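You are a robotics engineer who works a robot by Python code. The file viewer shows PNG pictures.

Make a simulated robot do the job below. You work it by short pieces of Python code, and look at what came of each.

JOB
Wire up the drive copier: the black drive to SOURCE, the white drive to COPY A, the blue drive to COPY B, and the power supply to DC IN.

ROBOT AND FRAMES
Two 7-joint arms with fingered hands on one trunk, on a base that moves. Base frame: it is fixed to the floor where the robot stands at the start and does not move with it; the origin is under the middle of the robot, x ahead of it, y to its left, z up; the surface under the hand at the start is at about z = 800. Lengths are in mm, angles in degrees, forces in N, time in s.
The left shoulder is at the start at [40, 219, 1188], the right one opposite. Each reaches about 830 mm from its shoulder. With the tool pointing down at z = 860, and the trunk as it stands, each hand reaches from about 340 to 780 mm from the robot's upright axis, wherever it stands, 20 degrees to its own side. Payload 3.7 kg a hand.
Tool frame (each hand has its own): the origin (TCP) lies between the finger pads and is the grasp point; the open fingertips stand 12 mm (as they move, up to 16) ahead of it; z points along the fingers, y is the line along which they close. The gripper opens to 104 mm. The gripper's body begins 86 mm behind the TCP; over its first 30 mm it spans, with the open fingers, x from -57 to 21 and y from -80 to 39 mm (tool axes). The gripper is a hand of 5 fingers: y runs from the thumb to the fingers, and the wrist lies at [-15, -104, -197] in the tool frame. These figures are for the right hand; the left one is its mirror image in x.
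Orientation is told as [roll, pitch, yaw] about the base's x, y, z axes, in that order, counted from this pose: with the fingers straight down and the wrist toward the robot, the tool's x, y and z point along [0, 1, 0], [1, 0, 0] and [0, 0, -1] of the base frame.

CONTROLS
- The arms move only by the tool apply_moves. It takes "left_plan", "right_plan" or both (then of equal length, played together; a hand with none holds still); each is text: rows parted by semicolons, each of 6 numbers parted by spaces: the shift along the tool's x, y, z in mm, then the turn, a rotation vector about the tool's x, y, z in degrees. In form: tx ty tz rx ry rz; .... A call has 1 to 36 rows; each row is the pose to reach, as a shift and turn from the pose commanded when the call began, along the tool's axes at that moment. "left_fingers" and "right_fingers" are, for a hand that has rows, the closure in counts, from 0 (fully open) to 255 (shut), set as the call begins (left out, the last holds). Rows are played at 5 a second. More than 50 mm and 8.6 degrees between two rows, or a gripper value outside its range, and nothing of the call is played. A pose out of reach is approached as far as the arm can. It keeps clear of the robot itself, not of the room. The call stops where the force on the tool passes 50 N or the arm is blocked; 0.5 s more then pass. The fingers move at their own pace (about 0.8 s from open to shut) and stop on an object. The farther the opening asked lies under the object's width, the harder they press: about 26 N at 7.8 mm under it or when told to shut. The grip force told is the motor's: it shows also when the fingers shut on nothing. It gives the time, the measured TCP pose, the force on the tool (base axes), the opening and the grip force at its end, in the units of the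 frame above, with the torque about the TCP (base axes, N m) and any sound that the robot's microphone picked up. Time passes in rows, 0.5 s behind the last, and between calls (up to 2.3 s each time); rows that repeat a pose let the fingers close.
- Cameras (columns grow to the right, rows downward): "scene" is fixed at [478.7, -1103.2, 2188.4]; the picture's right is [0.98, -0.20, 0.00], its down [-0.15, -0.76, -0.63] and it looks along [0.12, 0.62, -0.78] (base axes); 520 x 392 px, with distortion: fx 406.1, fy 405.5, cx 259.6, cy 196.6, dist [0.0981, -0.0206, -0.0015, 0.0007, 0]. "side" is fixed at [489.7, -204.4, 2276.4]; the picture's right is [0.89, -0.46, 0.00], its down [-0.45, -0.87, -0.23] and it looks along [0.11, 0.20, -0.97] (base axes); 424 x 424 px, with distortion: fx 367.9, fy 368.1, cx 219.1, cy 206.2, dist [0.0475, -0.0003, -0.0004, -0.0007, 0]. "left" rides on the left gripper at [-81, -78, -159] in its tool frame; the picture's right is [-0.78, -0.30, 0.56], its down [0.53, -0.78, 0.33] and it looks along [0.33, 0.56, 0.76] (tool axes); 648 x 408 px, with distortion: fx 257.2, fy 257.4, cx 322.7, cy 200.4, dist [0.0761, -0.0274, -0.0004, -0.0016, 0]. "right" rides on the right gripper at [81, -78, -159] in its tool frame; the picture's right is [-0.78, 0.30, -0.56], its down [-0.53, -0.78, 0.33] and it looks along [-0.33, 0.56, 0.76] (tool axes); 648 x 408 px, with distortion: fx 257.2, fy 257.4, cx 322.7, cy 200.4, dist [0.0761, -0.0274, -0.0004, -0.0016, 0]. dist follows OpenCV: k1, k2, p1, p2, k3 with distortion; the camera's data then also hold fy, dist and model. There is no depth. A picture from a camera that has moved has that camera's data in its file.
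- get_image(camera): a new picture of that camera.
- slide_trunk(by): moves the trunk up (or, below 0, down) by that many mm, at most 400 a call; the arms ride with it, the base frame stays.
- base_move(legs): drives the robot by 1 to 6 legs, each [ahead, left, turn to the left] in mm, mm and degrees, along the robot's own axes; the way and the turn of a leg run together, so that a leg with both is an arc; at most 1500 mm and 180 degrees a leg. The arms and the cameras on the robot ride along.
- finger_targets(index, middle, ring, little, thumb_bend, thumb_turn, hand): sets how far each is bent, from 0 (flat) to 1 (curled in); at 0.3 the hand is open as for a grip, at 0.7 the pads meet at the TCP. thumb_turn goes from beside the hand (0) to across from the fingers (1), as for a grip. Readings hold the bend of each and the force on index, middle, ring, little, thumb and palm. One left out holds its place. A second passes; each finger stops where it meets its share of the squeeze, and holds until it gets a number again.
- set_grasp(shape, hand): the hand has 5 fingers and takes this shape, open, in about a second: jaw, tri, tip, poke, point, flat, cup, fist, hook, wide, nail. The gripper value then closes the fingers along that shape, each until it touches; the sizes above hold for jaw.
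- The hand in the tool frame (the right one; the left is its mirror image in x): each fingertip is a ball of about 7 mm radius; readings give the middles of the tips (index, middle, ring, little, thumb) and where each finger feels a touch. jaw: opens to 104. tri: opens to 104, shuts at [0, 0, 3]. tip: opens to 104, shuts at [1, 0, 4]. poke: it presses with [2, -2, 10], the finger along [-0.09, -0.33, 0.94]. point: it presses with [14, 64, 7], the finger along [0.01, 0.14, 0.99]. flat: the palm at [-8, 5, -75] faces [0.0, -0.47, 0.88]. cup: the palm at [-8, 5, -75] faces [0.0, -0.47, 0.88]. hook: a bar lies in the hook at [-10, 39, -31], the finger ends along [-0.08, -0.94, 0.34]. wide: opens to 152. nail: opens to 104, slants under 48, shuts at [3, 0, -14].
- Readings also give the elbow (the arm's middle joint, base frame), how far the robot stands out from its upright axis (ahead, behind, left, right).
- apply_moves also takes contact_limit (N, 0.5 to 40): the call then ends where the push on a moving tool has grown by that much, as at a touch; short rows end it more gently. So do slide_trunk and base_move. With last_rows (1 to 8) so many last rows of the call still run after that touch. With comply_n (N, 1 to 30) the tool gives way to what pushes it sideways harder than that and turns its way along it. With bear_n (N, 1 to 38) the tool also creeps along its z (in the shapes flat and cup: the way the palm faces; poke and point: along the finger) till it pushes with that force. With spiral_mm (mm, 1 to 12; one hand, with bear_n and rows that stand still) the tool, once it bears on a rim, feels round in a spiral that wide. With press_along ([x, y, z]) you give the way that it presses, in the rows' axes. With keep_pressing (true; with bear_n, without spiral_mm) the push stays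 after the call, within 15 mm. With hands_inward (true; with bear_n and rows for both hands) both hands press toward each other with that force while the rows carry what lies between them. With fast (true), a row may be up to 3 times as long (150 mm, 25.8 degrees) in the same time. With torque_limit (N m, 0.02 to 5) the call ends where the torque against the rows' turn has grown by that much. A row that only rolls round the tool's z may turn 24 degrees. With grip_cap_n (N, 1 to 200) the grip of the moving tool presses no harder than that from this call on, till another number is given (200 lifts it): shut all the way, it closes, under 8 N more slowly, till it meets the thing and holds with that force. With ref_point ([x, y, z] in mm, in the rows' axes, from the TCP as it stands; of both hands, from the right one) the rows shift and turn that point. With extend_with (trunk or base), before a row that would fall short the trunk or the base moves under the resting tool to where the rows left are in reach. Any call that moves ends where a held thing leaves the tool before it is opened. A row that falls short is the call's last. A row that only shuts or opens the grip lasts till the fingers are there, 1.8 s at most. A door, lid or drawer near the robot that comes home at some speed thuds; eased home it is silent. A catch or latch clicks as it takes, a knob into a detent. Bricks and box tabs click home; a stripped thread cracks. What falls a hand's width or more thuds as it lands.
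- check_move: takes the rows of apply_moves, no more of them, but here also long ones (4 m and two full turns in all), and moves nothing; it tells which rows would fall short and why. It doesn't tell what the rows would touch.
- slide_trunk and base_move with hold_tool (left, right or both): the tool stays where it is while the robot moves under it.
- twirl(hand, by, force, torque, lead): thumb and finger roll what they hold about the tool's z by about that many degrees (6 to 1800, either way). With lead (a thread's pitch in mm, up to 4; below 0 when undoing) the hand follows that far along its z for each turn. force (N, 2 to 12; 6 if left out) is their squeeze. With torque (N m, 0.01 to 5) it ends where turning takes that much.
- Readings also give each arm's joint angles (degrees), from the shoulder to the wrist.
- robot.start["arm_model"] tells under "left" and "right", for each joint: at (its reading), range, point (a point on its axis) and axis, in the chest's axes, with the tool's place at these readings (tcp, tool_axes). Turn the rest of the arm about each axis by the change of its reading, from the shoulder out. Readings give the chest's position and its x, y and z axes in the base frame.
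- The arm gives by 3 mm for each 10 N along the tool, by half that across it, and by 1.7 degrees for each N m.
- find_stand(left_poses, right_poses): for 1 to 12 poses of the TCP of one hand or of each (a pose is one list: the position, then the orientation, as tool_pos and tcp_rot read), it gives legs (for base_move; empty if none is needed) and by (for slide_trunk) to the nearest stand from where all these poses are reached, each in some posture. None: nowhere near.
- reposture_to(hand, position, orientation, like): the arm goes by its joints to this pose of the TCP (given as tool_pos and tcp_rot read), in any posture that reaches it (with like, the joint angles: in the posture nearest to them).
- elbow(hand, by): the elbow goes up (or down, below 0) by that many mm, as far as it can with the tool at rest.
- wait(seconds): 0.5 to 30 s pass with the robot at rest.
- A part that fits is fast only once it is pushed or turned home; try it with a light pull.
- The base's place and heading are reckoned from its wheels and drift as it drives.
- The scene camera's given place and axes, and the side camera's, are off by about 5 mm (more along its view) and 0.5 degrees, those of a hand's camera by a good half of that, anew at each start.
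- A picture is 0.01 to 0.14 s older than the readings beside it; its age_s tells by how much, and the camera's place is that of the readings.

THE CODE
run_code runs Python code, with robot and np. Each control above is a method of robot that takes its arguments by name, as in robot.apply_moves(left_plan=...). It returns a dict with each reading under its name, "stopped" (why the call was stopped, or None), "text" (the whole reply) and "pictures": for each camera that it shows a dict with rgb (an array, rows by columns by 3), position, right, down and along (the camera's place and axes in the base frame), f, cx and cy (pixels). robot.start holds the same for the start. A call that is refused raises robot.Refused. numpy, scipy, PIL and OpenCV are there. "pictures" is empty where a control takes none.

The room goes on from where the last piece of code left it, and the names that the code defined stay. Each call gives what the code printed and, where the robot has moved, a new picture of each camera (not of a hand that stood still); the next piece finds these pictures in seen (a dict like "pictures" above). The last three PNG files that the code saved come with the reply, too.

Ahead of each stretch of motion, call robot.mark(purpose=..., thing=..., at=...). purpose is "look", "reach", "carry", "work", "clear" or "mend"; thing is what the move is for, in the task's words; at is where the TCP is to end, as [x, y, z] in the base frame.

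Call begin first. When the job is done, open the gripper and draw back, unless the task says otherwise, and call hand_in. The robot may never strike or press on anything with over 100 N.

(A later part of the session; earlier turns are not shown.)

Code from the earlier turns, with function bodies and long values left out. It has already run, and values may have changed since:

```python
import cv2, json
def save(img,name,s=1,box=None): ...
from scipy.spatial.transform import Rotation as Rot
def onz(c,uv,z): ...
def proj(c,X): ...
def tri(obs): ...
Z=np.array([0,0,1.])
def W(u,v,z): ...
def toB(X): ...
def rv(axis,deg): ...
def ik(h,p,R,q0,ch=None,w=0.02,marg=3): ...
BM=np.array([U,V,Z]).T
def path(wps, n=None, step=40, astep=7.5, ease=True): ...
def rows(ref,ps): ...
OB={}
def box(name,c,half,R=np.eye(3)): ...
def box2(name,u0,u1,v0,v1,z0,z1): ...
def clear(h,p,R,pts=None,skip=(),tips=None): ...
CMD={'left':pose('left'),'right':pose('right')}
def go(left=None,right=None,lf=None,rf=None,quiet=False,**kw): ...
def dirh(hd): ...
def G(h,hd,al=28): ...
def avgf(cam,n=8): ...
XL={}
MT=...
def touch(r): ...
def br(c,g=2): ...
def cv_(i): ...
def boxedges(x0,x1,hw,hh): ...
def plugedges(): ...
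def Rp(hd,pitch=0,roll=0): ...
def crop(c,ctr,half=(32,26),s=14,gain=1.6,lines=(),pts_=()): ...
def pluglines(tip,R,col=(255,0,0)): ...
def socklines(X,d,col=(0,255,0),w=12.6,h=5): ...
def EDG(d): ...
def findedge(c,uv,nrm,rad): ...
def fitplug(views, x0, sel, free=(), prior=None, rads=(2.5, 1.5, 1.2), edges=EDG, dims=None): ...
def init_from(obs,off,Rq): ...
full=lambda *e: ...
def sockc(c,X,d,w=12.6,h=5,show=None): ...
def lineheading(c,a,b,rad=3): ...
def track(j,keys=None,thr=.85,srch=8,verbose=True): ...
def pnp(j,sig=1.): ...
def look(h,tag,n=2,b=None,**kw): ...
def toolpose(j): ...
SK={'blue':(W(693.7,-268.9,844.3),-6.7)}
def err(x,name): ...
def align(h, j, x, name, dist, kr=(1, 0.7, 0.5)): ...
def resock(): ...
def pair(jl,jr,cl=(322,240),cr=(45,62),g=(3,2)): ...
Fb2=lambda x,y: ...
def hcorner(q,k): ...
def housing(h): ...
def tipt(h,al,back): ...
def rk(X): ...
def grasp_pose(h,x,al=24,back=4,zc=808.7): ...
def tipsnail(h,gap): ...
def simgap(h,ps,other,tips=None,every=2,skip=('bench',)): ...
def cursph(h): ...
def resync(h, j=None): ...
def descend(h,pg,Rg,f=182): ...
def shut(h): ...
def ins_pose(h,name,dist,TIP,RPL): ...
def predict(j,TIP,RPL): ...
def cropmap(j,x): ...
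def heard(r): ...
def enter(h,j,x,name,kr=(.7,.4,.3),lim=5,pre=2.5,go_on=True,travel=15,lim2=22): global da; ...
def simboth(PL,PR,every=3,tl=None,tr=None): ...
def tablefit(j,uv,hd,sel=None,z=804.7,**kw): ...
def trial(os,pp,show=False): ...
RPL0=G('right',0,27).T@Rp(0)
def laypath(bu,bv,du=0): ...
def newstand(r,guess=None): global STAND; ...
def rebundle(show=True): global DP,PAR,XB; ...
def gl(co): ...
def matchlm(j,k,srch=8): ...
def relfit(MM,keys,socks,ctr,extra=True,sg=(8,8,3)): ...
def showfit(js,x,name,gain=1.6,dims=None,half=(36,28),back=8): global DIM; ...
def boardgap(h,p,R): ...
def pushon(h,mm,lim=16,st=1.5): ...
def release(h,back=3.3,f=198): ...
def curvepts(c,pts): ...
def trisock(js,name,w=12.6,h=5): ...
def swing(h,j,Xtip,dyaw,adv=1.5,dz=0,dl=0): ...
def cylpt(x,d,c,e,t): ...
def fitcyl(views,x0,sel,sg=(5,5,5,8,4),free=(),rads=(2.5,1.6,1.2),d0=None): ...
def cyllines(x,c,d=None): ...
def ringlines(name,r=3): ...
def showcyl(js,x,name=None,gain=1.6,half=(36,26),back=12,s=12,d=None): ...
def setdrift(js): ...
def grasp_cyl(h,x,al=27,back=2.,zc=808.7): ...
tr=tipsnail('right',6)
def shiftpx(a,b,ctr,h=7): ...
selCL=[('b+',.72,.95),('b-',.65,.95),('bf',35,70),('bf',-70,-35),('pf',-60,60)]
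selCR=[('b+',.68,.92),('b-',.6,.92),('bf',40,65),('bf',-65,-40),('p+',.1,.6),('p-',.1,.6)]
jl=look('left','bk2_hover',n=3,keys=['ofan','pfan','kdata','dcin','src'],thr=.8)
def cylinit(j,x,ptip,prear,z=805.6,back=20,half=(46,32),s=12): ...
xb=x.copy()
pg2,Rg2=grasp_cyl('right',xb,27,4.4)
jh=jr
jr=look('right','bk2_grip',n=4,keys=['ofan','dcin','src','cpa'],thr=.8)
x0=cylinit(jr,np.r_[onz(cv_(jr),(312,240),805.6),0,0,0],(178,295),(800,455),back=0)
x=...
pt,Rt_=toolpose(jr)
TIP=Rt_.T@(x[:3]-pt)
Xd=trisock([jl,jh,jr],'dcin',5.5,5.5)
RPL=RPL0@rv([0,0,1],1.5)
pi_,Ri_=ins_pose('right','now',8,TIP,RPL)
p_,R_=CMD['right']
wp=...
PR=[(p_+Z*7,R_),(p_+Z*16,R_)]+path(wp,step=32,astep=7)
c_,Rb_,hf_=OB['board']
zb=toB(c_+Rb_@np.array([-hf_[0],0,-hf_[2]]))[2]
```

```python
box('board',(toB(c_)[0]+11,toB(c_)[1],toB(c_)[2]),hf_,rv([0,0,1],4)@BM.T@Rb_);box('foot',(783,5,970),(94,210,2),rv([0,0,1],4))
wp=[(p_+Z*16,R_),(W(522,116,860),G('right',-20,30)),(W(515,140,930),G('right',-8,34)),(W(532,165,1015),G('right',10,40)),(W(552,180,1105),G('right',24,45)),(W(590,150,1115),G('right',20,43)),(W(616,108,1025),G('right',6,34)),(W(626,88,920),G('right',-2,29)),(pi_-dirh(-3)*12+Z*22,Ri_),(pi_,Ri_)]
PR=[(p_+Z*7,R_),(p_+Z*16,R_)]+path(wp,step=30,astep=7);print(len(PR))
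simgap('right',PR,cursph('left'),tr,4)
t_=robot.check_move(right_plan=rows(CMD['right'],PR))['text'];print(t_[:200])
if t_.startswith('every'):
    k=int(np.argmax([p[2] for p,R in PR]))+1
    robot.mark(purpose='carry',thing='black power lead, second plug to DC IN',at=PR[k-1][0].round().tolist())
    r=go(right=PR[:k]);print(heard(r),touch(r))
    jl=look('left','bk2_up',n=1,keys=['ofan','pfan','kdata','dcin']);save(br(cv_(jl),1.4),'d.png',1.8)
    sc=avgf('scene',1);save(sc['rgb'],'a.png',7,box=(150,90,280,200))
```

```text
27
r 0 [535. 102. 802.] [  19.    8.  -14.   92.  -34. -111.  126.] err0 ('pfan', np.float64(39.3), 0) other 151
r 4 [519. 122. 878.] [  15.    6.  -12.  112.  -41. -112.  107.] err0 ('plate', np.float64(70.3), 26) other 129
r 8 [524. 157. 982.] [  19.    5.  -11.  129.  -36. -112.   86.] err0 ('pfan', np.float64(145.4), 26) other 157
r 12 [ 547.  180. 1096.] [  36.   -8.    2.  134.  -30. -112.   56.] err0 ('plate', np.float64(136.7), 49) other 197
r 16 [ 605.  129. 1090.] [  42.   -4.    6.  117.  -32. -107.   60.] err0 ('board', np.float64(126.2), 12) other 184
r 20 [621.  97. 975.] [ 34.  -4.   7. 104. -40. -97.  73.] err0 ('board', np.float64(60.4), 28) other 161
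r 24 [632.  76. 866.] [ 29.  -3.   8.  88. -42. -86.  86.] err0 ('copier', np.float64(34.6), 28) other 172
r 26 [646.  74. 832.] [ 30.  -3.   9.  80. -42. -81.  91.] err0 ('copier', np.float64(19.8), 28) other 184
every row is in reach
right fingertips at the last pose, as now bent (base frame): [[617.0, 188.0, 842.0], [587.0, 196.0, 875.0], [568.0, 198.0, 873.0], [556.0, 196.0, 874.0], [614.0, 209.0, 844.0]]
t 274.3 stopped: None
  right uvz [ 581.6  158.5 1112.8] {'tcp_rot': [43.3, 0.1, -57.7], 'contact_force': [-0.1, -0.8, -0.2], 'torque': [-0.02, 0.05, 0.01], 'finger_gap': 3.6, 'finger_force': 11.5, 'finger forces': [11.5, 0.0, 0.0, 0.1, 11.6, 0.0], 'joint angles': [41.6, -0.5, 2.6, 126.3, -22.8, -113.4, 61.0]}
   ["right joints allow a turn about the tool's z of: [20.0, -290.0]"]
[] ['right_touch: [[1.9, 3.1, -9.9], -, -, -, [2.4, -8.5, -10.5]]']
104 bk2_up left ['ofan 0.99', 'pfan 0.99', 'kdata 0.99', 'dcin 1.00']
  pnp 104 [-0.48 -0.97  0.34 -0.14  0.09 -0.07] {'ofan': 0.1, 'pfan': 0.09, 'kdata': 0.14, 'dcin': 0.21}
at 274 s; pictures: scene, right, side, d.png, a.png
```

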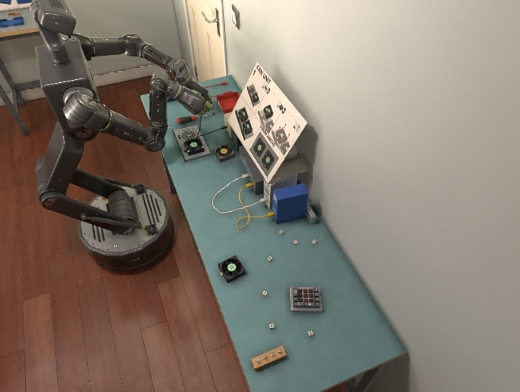

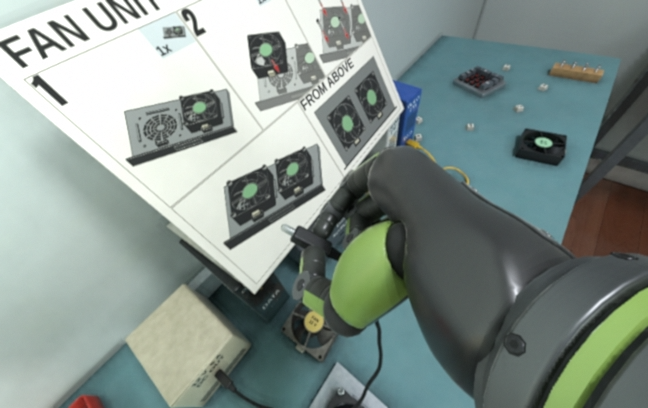

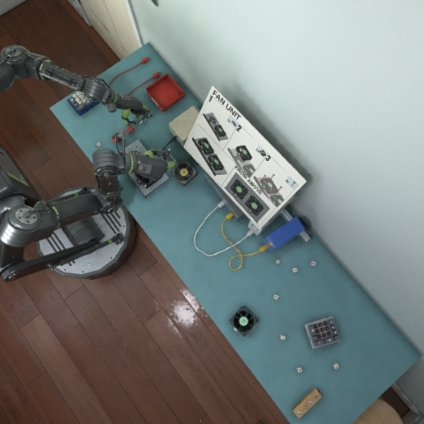

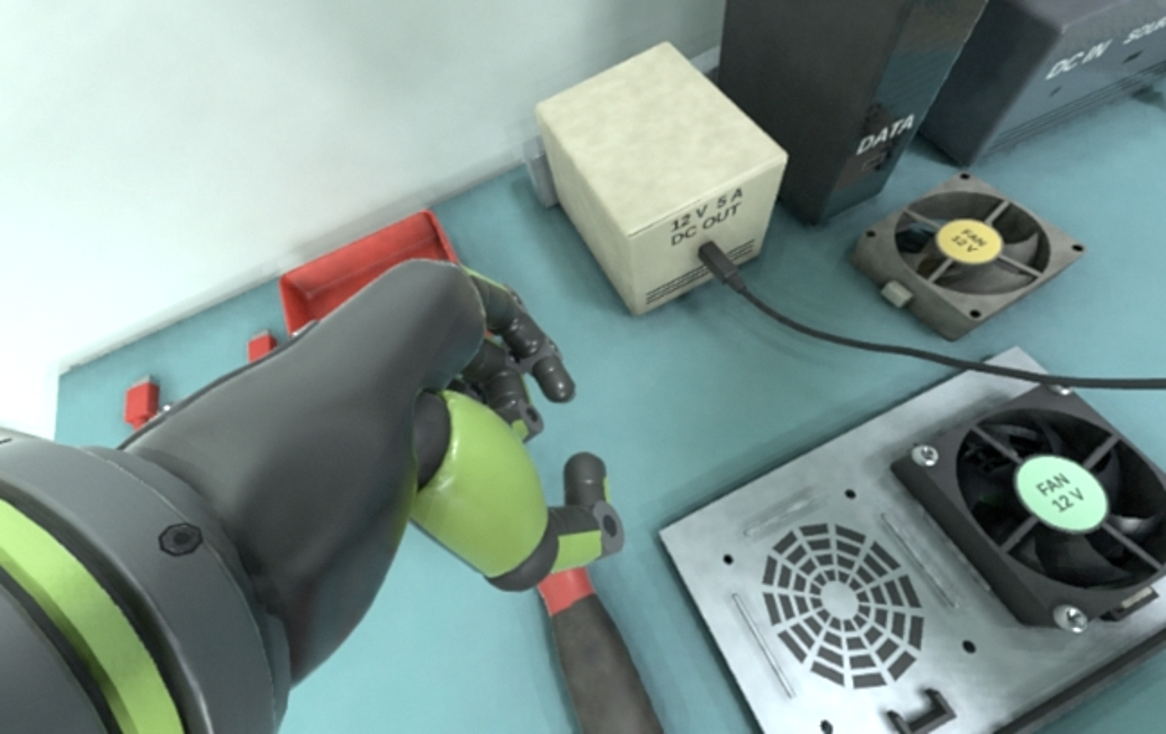

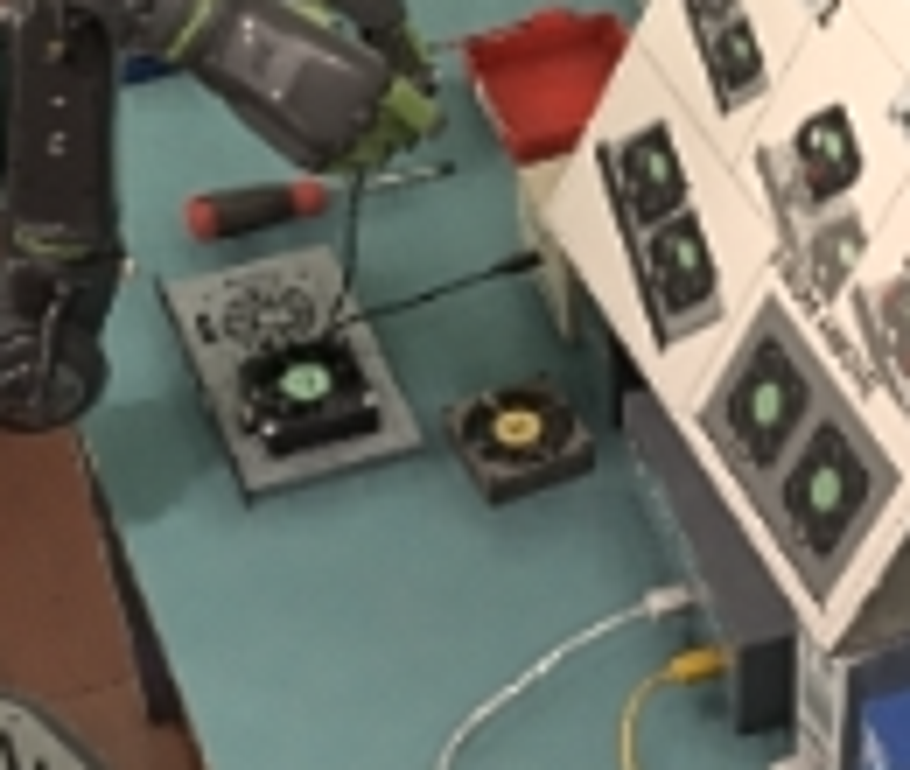

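```python
robot.mark(purpose='carry',thing='black power lead, second plug to DC IN',at=PR[-1][0].round().tolist())
r=go(right=PR[k:]);print(heard(r),touch(r))
jl=look('left','dc_pre',n=6,keys=['ofan','kdata','dcin','src']);jr=look('right','dc_pre',n=6,keys=['ofan','dcin','src','cpa'],thr=.78)
x0=predict(jr,TIP,RPL);err(x0,'now');showcyl([jl,jr],x0,'now',2.2,half=(38,28),back=8)
save(br(cv_(jr),1.6),'d.png',1.8)
```

```text
t 277.3 stopped: None
  right uvz [646.8  75.2 830. ] {'tcp_rot': [26.7, -0.2, -82.8], 'contact_force': [0.2, 0.3, 0.4], 'torque': [-0.01, 0.01, 0.02], 'finger_gap': 3.9, 'finger_force': 11.5, 'finger forces': [12.5, 0.0, 0.1, 0.0, 12.6, 0.0], 'joint angles': [29.6, 13.0, -11.8, 81.1, -24.1, -90.8, 105.0]}
   ["right joints allow a turn about the tool's z of: [110.0, -120.0]"]
[] ['right_touch: [[1.5, 2.4, -9.9], -, -, -, [2.4, -8.3, -10.8]]']
105 dc_pre left ['ofan 0.98', 'kdata 0.97', 'dcin 0.96']
  pnp 105 [-0.59 -0.68  0.28 -0.15  0.07 -0.08] {'ofan': 0.17, 'kdata': 0.17, 'dcin': 0.09}
106 dc_pre right ['dcin 0.83', 'src 0.74-', 'cpa 0.70-']
  pnp 106 [-0.43  0.7  -0.41  0.04  0.02 -0.  ] {'dcin': 0.03}
now along -8.15 left 0.76 up -3.60  dyaw 0.4 pitch -0.3 roll -0.1
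at 278 s; pictures: scene, right, side, a.png, d.png
```

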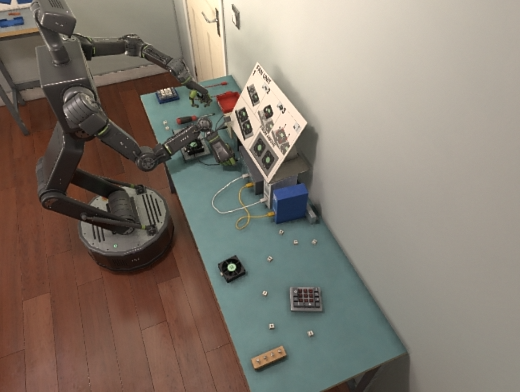

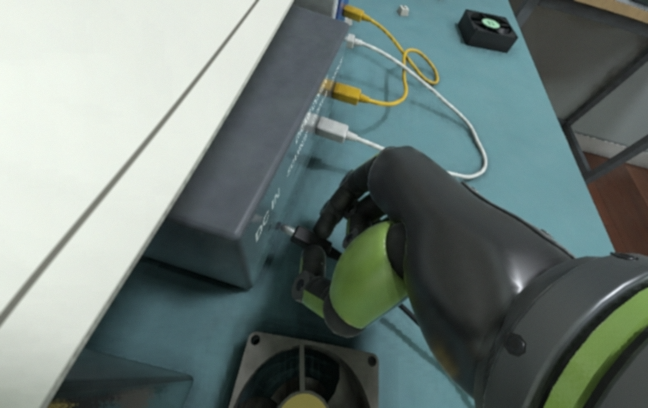

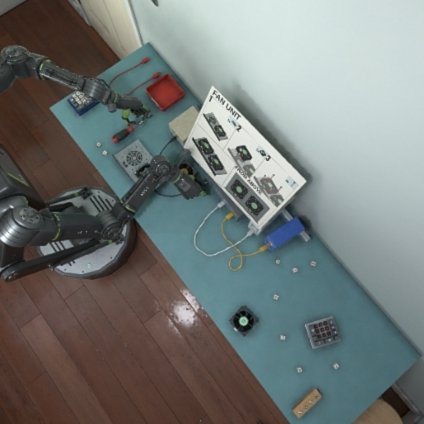

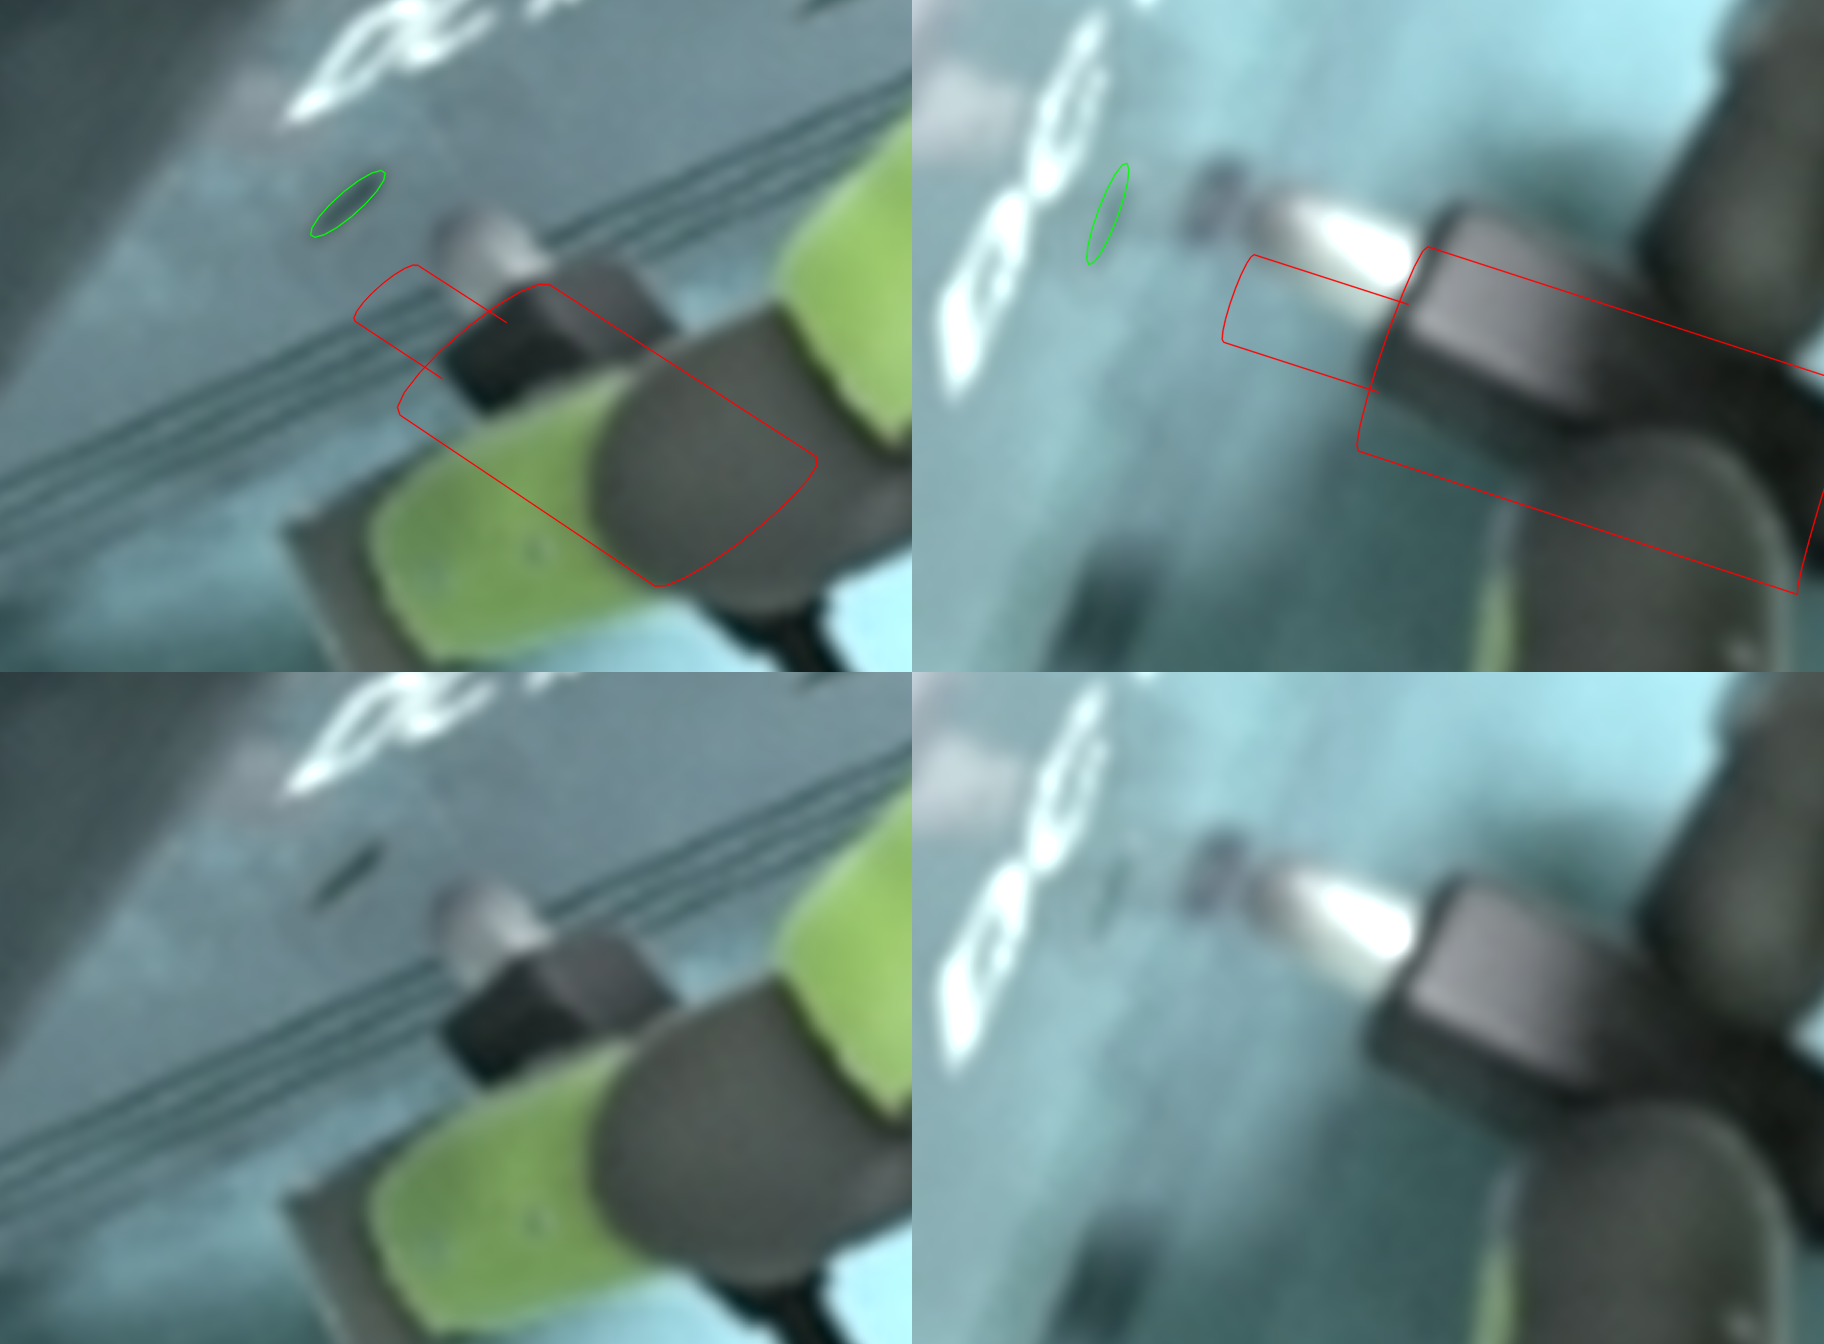

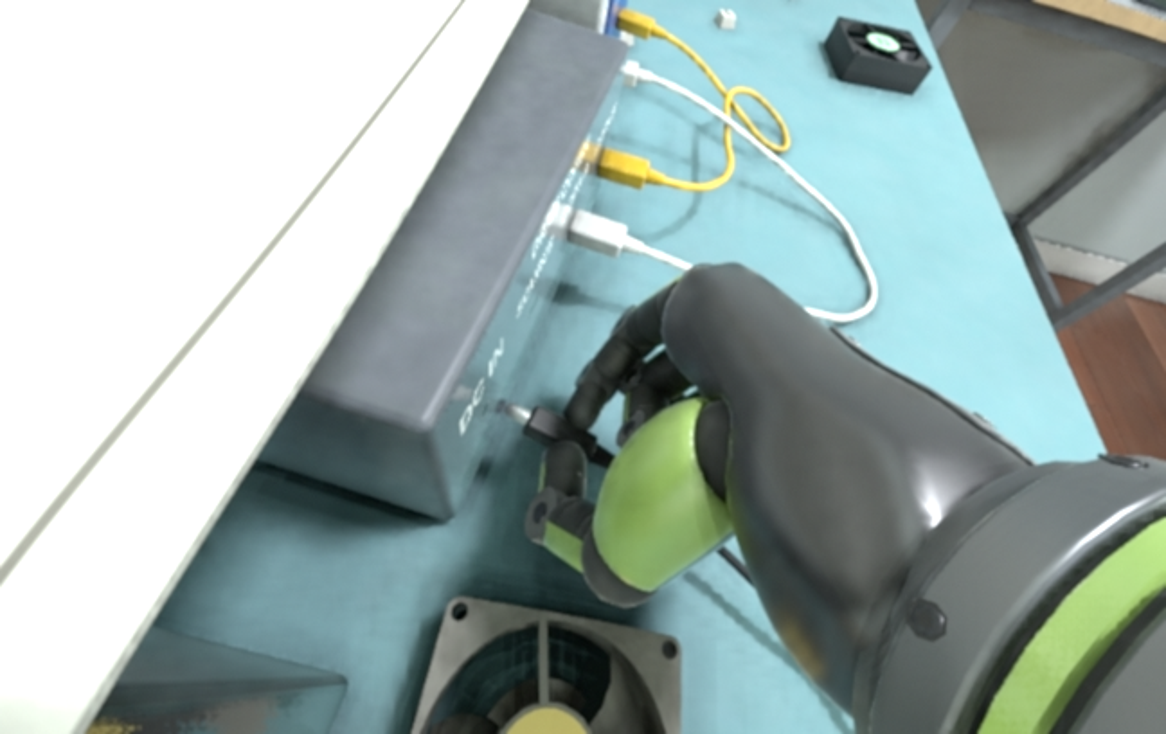

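```python
import inspect
print(selCL,selCR)
print(toB(x0[:3]))
ctr=lambda j:proj(cv_(j),x0[:3]-Rp(x0[3],x0[4])[:,0]*8)
fs=[crop(cv_(j),ctr(j),s=12,half=(38,28))[1] for j in (jl,jr)]
try:
    print(tri([cv_(jl),cv_(jr)],[fs[0](445,235),fs[1](345,205)]))
    print(tri([cv_(jl),cv_(jr)],[fs[0](515,305),fs[1](500,285)]))
except Exception as e: print(e)
showcyl([jl,jr],x0,'now',back=8,half=(38,28))
```

```text
[('b+', 0.72, 0.95), ('b-', 0.65, 0.95), ('bf', 35, 70), ('bf', -70, -35), ('pf', -60, 60)] [('b+', 0.68, 0.92), ('b-', 0.6, 0.92), ('bf', 40, 65), ('bf', -65, -40), ('p+', 0.1, 0.6), ('p-', 0.1, 0.6)]
[678.2  80.6 841.2]
tri() takes 1 positional argument but 2 were given
at 278 s; pictures: a.png
```

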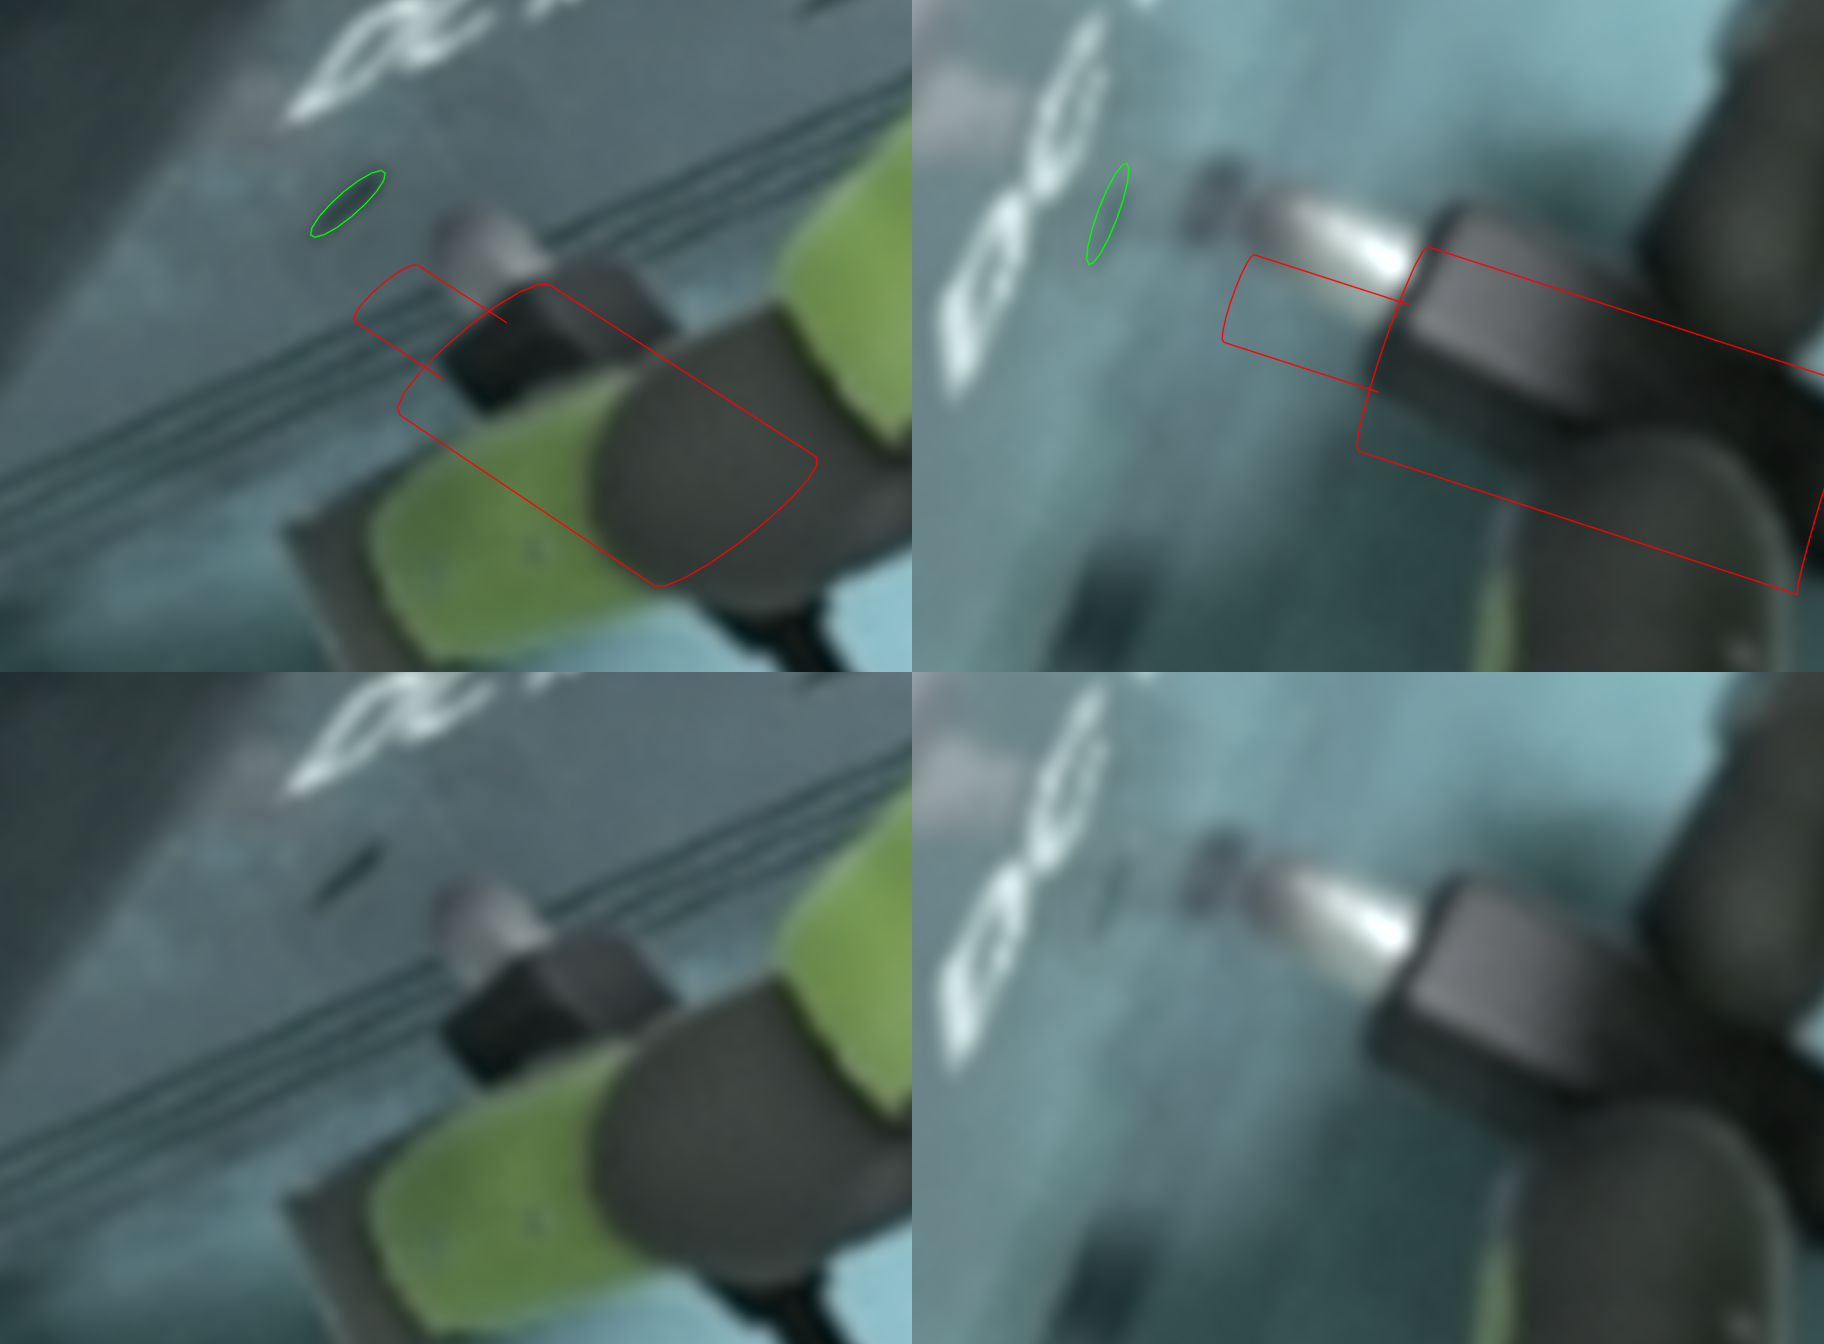

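```python
T1,e1=tri([(cv_(jl),fs[0](455,232)),(cv_(jr),fs[1](345,208))]);T2,e2=tri([(cv_(jl),fs[0](522,305)),(cv_(jr),fs[1](505,282))])
print(toB(T1),e1,toB(T2),e2);dd=toB(T1-T2);print(dd,np.linalg.norm(dd))
xi=np.r_[T1,np.degrees(np.arctan2(dd[1],dd[0])),np.degrees(np.arctan2(dd[2],np.hypot(*dd[:2]))),0];print(xi)
selCL2=[('b+',0.82,0.97),('b-',0.72,0.95),('bf',35,70),('bf',-70,-40),('pf',-60,60),('p-',.3,.9),('p+',.3,.9)]
x1,_=fitcyl([cv_(jl),cv_(jr)],xi,[selCL2,selCR],sg=(5,5,5,8,6))
err(x1,'now')
showcyl([jl,jr],x1,'now',back=8,half=(38,28))
```

```text
[678.3  76.9 845.4] [0.1 0.1] [668.8  78.3 844.4] [0.3 0.3]
[ 9.5 -1.4  1. ] 9.6477963413685
[650.8 206.  845.4  -8.4   6.    0. ]
tip [677.73  78.7  847.38] hp [-3.86 14.46] {} sd [0.19 0.29 0.29 1.14 1.23] 
  res {'0b+': 0.04, '0b-': 0.04, '0bf': 0.11, '0pf': 0.9, '0p-': -0.14, '0p+': 0.73, '1b+': -0.07, '1b-': 0.56, '1bf': -0.06, '1p+': -0.54, '1p-': 0.2}
now along -8.48 left -1.17 up 2.62  dyaw -1.1 pitch 14.5 roll 0.0
at 278 s; pictures: a.png
```

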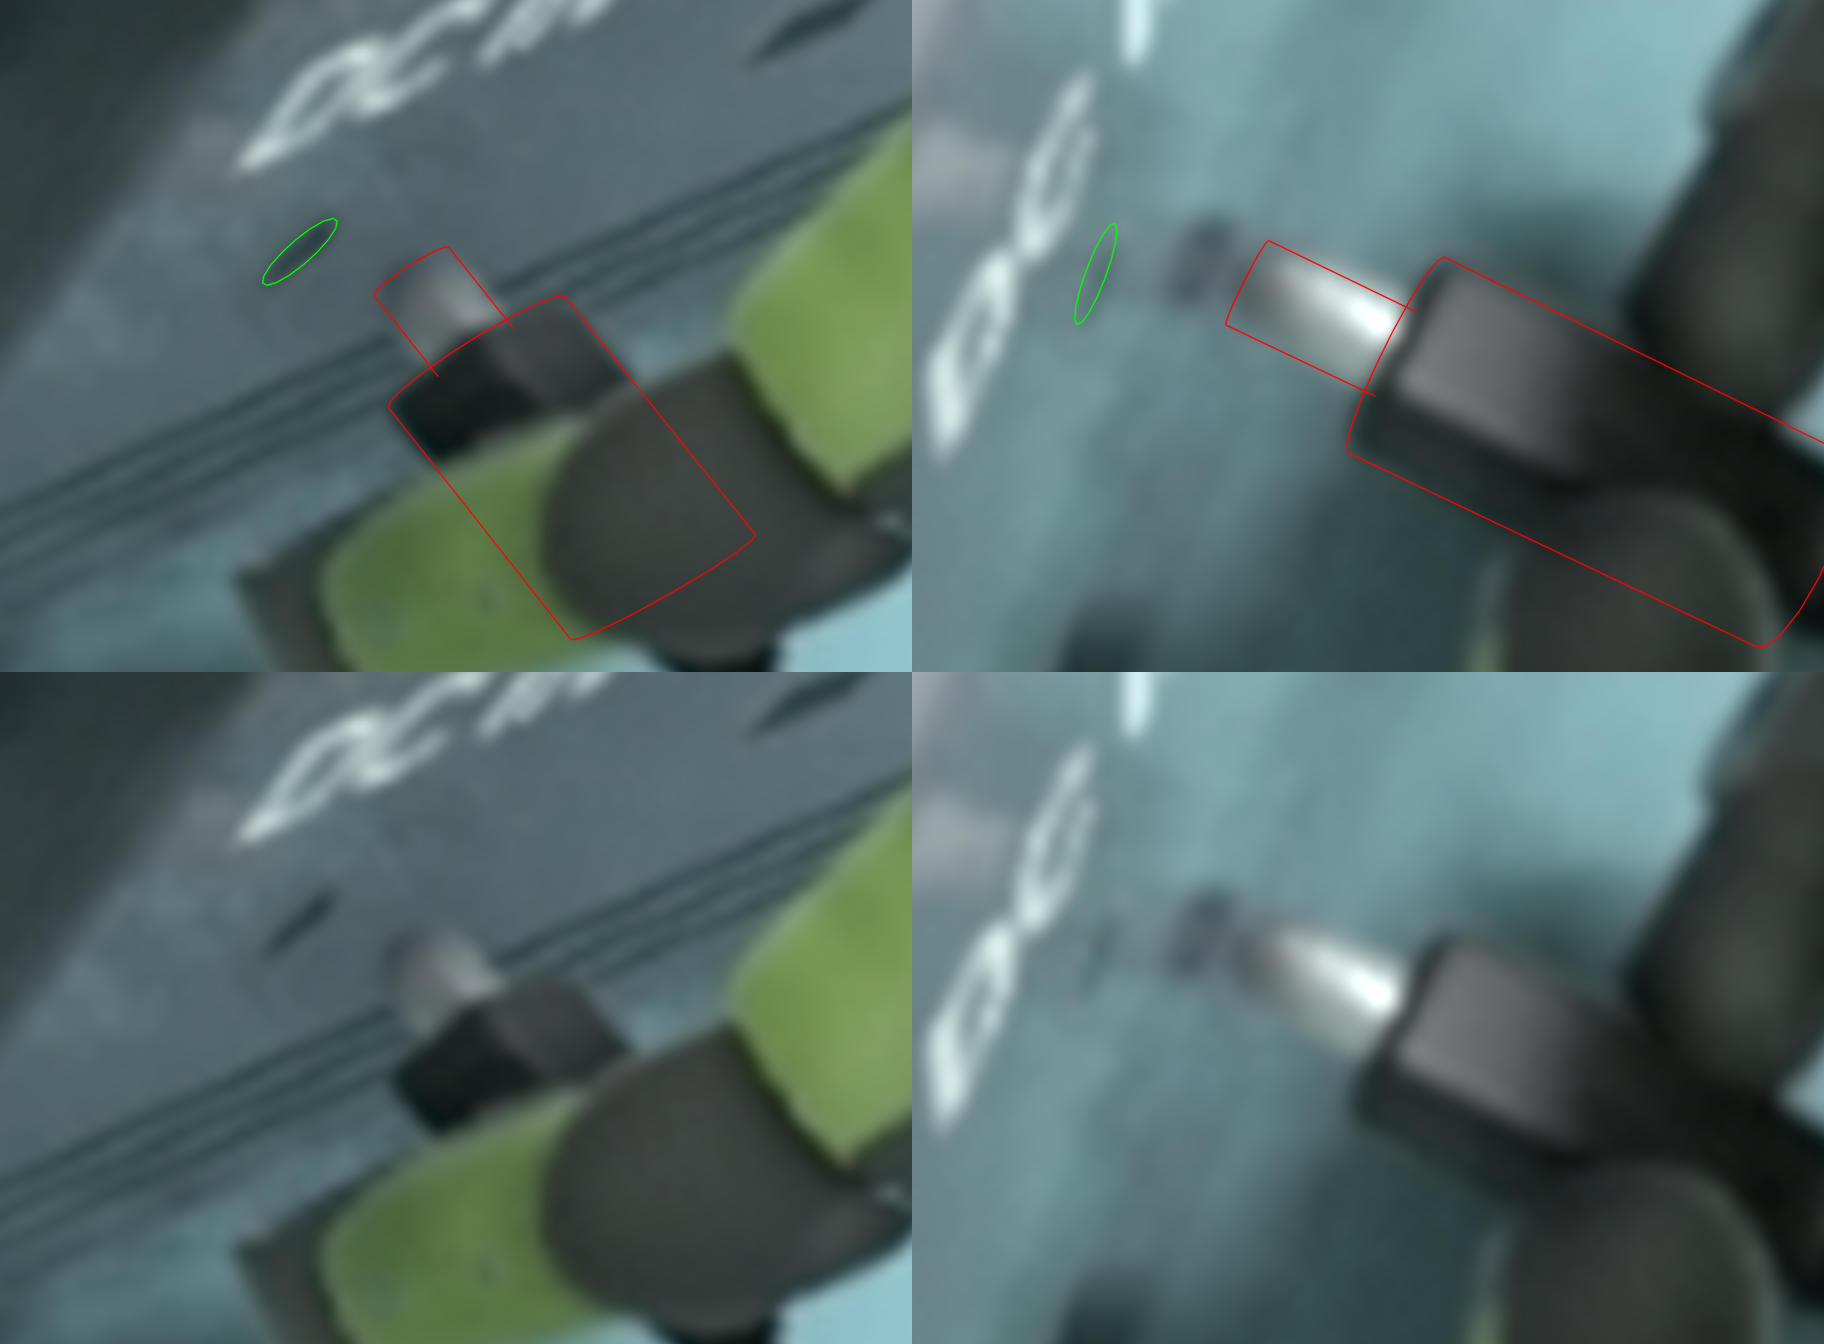

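```python
a_=Rp(x1[3],x1[4])[:,0]
ims=[];raw=[]
for j in (jl,jr):
    c=cv_(j);ct=proj(c,x1[:3]-a_*24)
    ims.append(crop(c,ct,s=9,half=(52,38),gain=2.2,lines=cyllines(x1,c,None)+ringlines('now')+[(x1[:3],x1[:3]-a_*55,(255,255,0))])[0]);raw.append(crop(c,ct,s=9,half=(52,38),gain=2.6)[0])
save(np.vstack([np.hstack(ims),np.hstack(raw)]),'a.png')
```

```text
at 278 s; pictures: a.png
```

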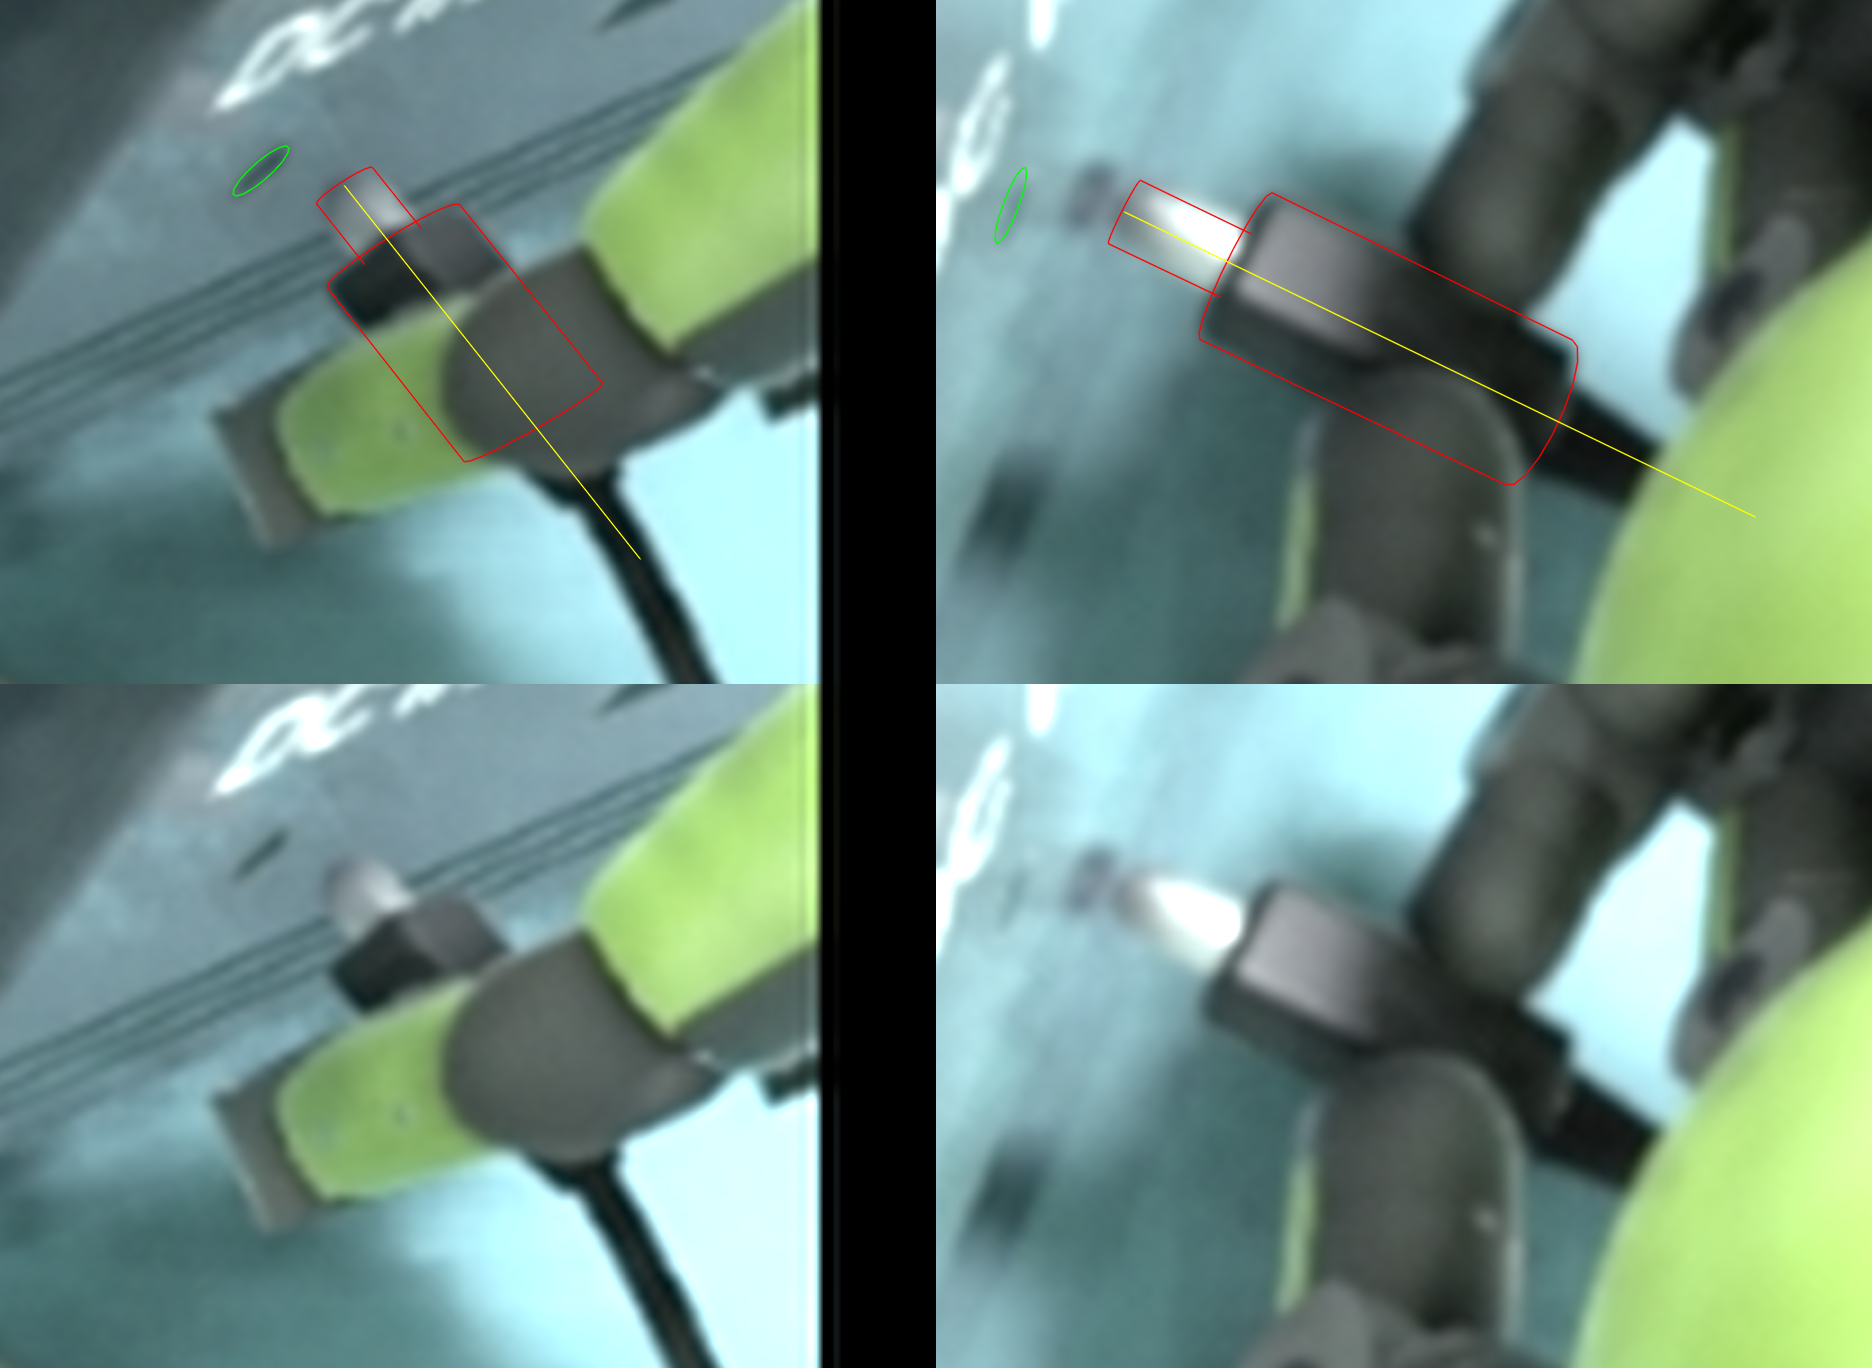

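```python
h='right'
for kp in (1,.7,.4):
  for ro in (0,10,18,25,32):
    pa,Ra,d_=align(h,jr,x1,'now',2,kr=(1,kp,0))
    pt,Rt_=toolpose(jr);tt=Rt_.T@(x1[:3]-pt);tip=pa+Ra@tt
    Rn=rv(d_,ro)@Ra;pn=tip-Rn@tt
    print(kp,ro,toB(pn).round(1),[round(boardgap(h,pn+d_*s,Rn),1) for s in (0,6,11.3,22)])
```

```text
1 0 [648.8  74.7 836.1] [np.float64(4.0), np.float64(-1.1), np.float64(-2.0), np.float64(0.9)]
1 10 [649.   76.9 836. ] [np.float64(-2.2), np.float64(-1.7), np.float64(2.1), np.float64(-2.0)]
1 18 [649.1  78.6 836.2] [np.float64(-1.1), np.float64(-1.4), np.float64(-1.7), np.float64(-2.8)]
1 25 [649.1  80.  836.5] [np.float64(-2.6), np.float64(-2.3), np.float64(-2.4), np.float64(-0.5)]
1 32 [649.2  81.4 837. ] [np.float64(-1.2), np.float64(0.2), np.float64(-1.7), np.float64(-2.9)]
0.7 0 [649.8  74.7 834.1] [np.float64(0.0), np.float64(-2.8), np.float64(1.8), np.float64(-2.7)]
0.7 10 [650.   77.2 834. ] [np.float64(1.5), np.float64(-2.4), np.float64(0.0), np.float64(-0.4)]
0.7 18 [650.1  79.1 834.2] [np.float64(6.3), np.float64(1.2), np.float64(-2.7), np.float64(-1.7)]
0.7 25 [650.2  80.8 834.6] [np.float64(9.1), np.float64(3.9), np.float64(-0.6), np.float64(-0.7)]
0.7 32 [650.3  82.5 835.3] [np.float64(10.4), np.float64(5.3), np.float64(0.8), np.float64(-2.8)]
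0.4 0 [651.   74.6 832.1] [np.float64(4.3), np.float64(-0.9), np.float64(-0.9), np.float64(-1.3)]
0.4 10 [651.2  77.5 832. ] [np.float64(12.8), np.float64(7.7), np.float64(3.2), np.float64(-1.1)]
0.4 18 [651.3  79.7 832.3] [np.float64(17.6), np.float64(12.5), np.float64(7.9), np.float64(-1.2)]
0.4 25 [651.4  81.6 832.8] [np.float64(20.3), np.float64(15.2), np.float64(10.7), np.float64(1.5)]
0.4 32 [651.5  83.5 833.6] [np.float64(21.7), np.float64(16.6), np.float64(12.0), np.float64(2.9)]
at 278 s; pictures: none, as the robot has not moved
```

```python
print({k:toB(np.array(v)).round(1) for k,v in (XL.items() if isinstance(XL,dict) else [])})
save(np.vstack([br(cv_(jl)['rgb']) if False else cv2.resize(cv_(jl)['rgb'],None,fx=2,fy=2,interpolation=cv2.INTER_CUBIC),cv2.resize(cv_(jr)['rgb'],None,fx=2,fy=2,interpolation=cv2.INTER_CUBIC)]),'a.png')
```

```text
{'k1': array([ 736. , -411.8,  810. ]), 'k8': array([ 702.8, -344.7,  809.9]), 'k9': array([ 606.9, -445. ,  810.1]), 'k5': array([ 807.2, -437. ,  809.9]), 'y1': array([ 694.5, -498.7,  809.9]), 'y2': array([ 618.6, -538.8,  809.4]), 'ofan': array([635.4, 176.5, 825. ]), 'dcin': array([685.8,  81.7, 857.6]), 'src': array([683. ,  26. , 857.7]), 'cpa': array([680.5, -31.8, 855.3]), 'cpb': array([677.5, -88.8, 855.5]), 'wblank': array([ 678. , -186.5,  947.1]), 'bblank': array([ 692.9, -271.7,  947.4]), 'wdata': array([ 677.8, -187.6,  853. ]), 'bdata': array([ 692.9, -270.8,  856.7]), 'bk1': array([ 771.6, -489.8,  807.1]), 'bk2': array([ 859.2, -502.5,  806.4]), 'k2': array([ 535.5, -571.8,  810.3]), 'kp0': array([ 636.2, -615.3,  830.4]), 'kpnum': array([ 710.6, -635.7,  830.4]), 'nfan': array([ 451.1, -422.8,  824.5]), 'bsock': array([ 693.7, -269.7,  840.8]), 'wsock': array([ 677.6, -187.8,  840.2]), 'k7': array([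 623.5, -757.8,  810. ]), 'k4': array([ 510.8, -690.1,  810. ]), 'b2': array([ 702.4, -261.3,  936. ]), 'bB': array([ 703.3, -254.1,  949.7]), 'bD': array([ 702.6, -259.6,  865.3]), 'ypB': array([663.9, -92.4, 849. ]), 'wpA': array([665.4, -36.5, 849. ]), 'pfan': array([508.4, 255.9, 839.7]), 'kdata': array([700.1, 194.5, 862.1]), 'plabel': array([689.8, 309.4, 868.3]), 'pc1': array([692.6, 360.2, 885.4]), 'pc2': array([693.2, 266.2, 885.4]), 'pc3': array([816.6, 267.4, 885.4])}
at 278 s; pictures: a.png
```

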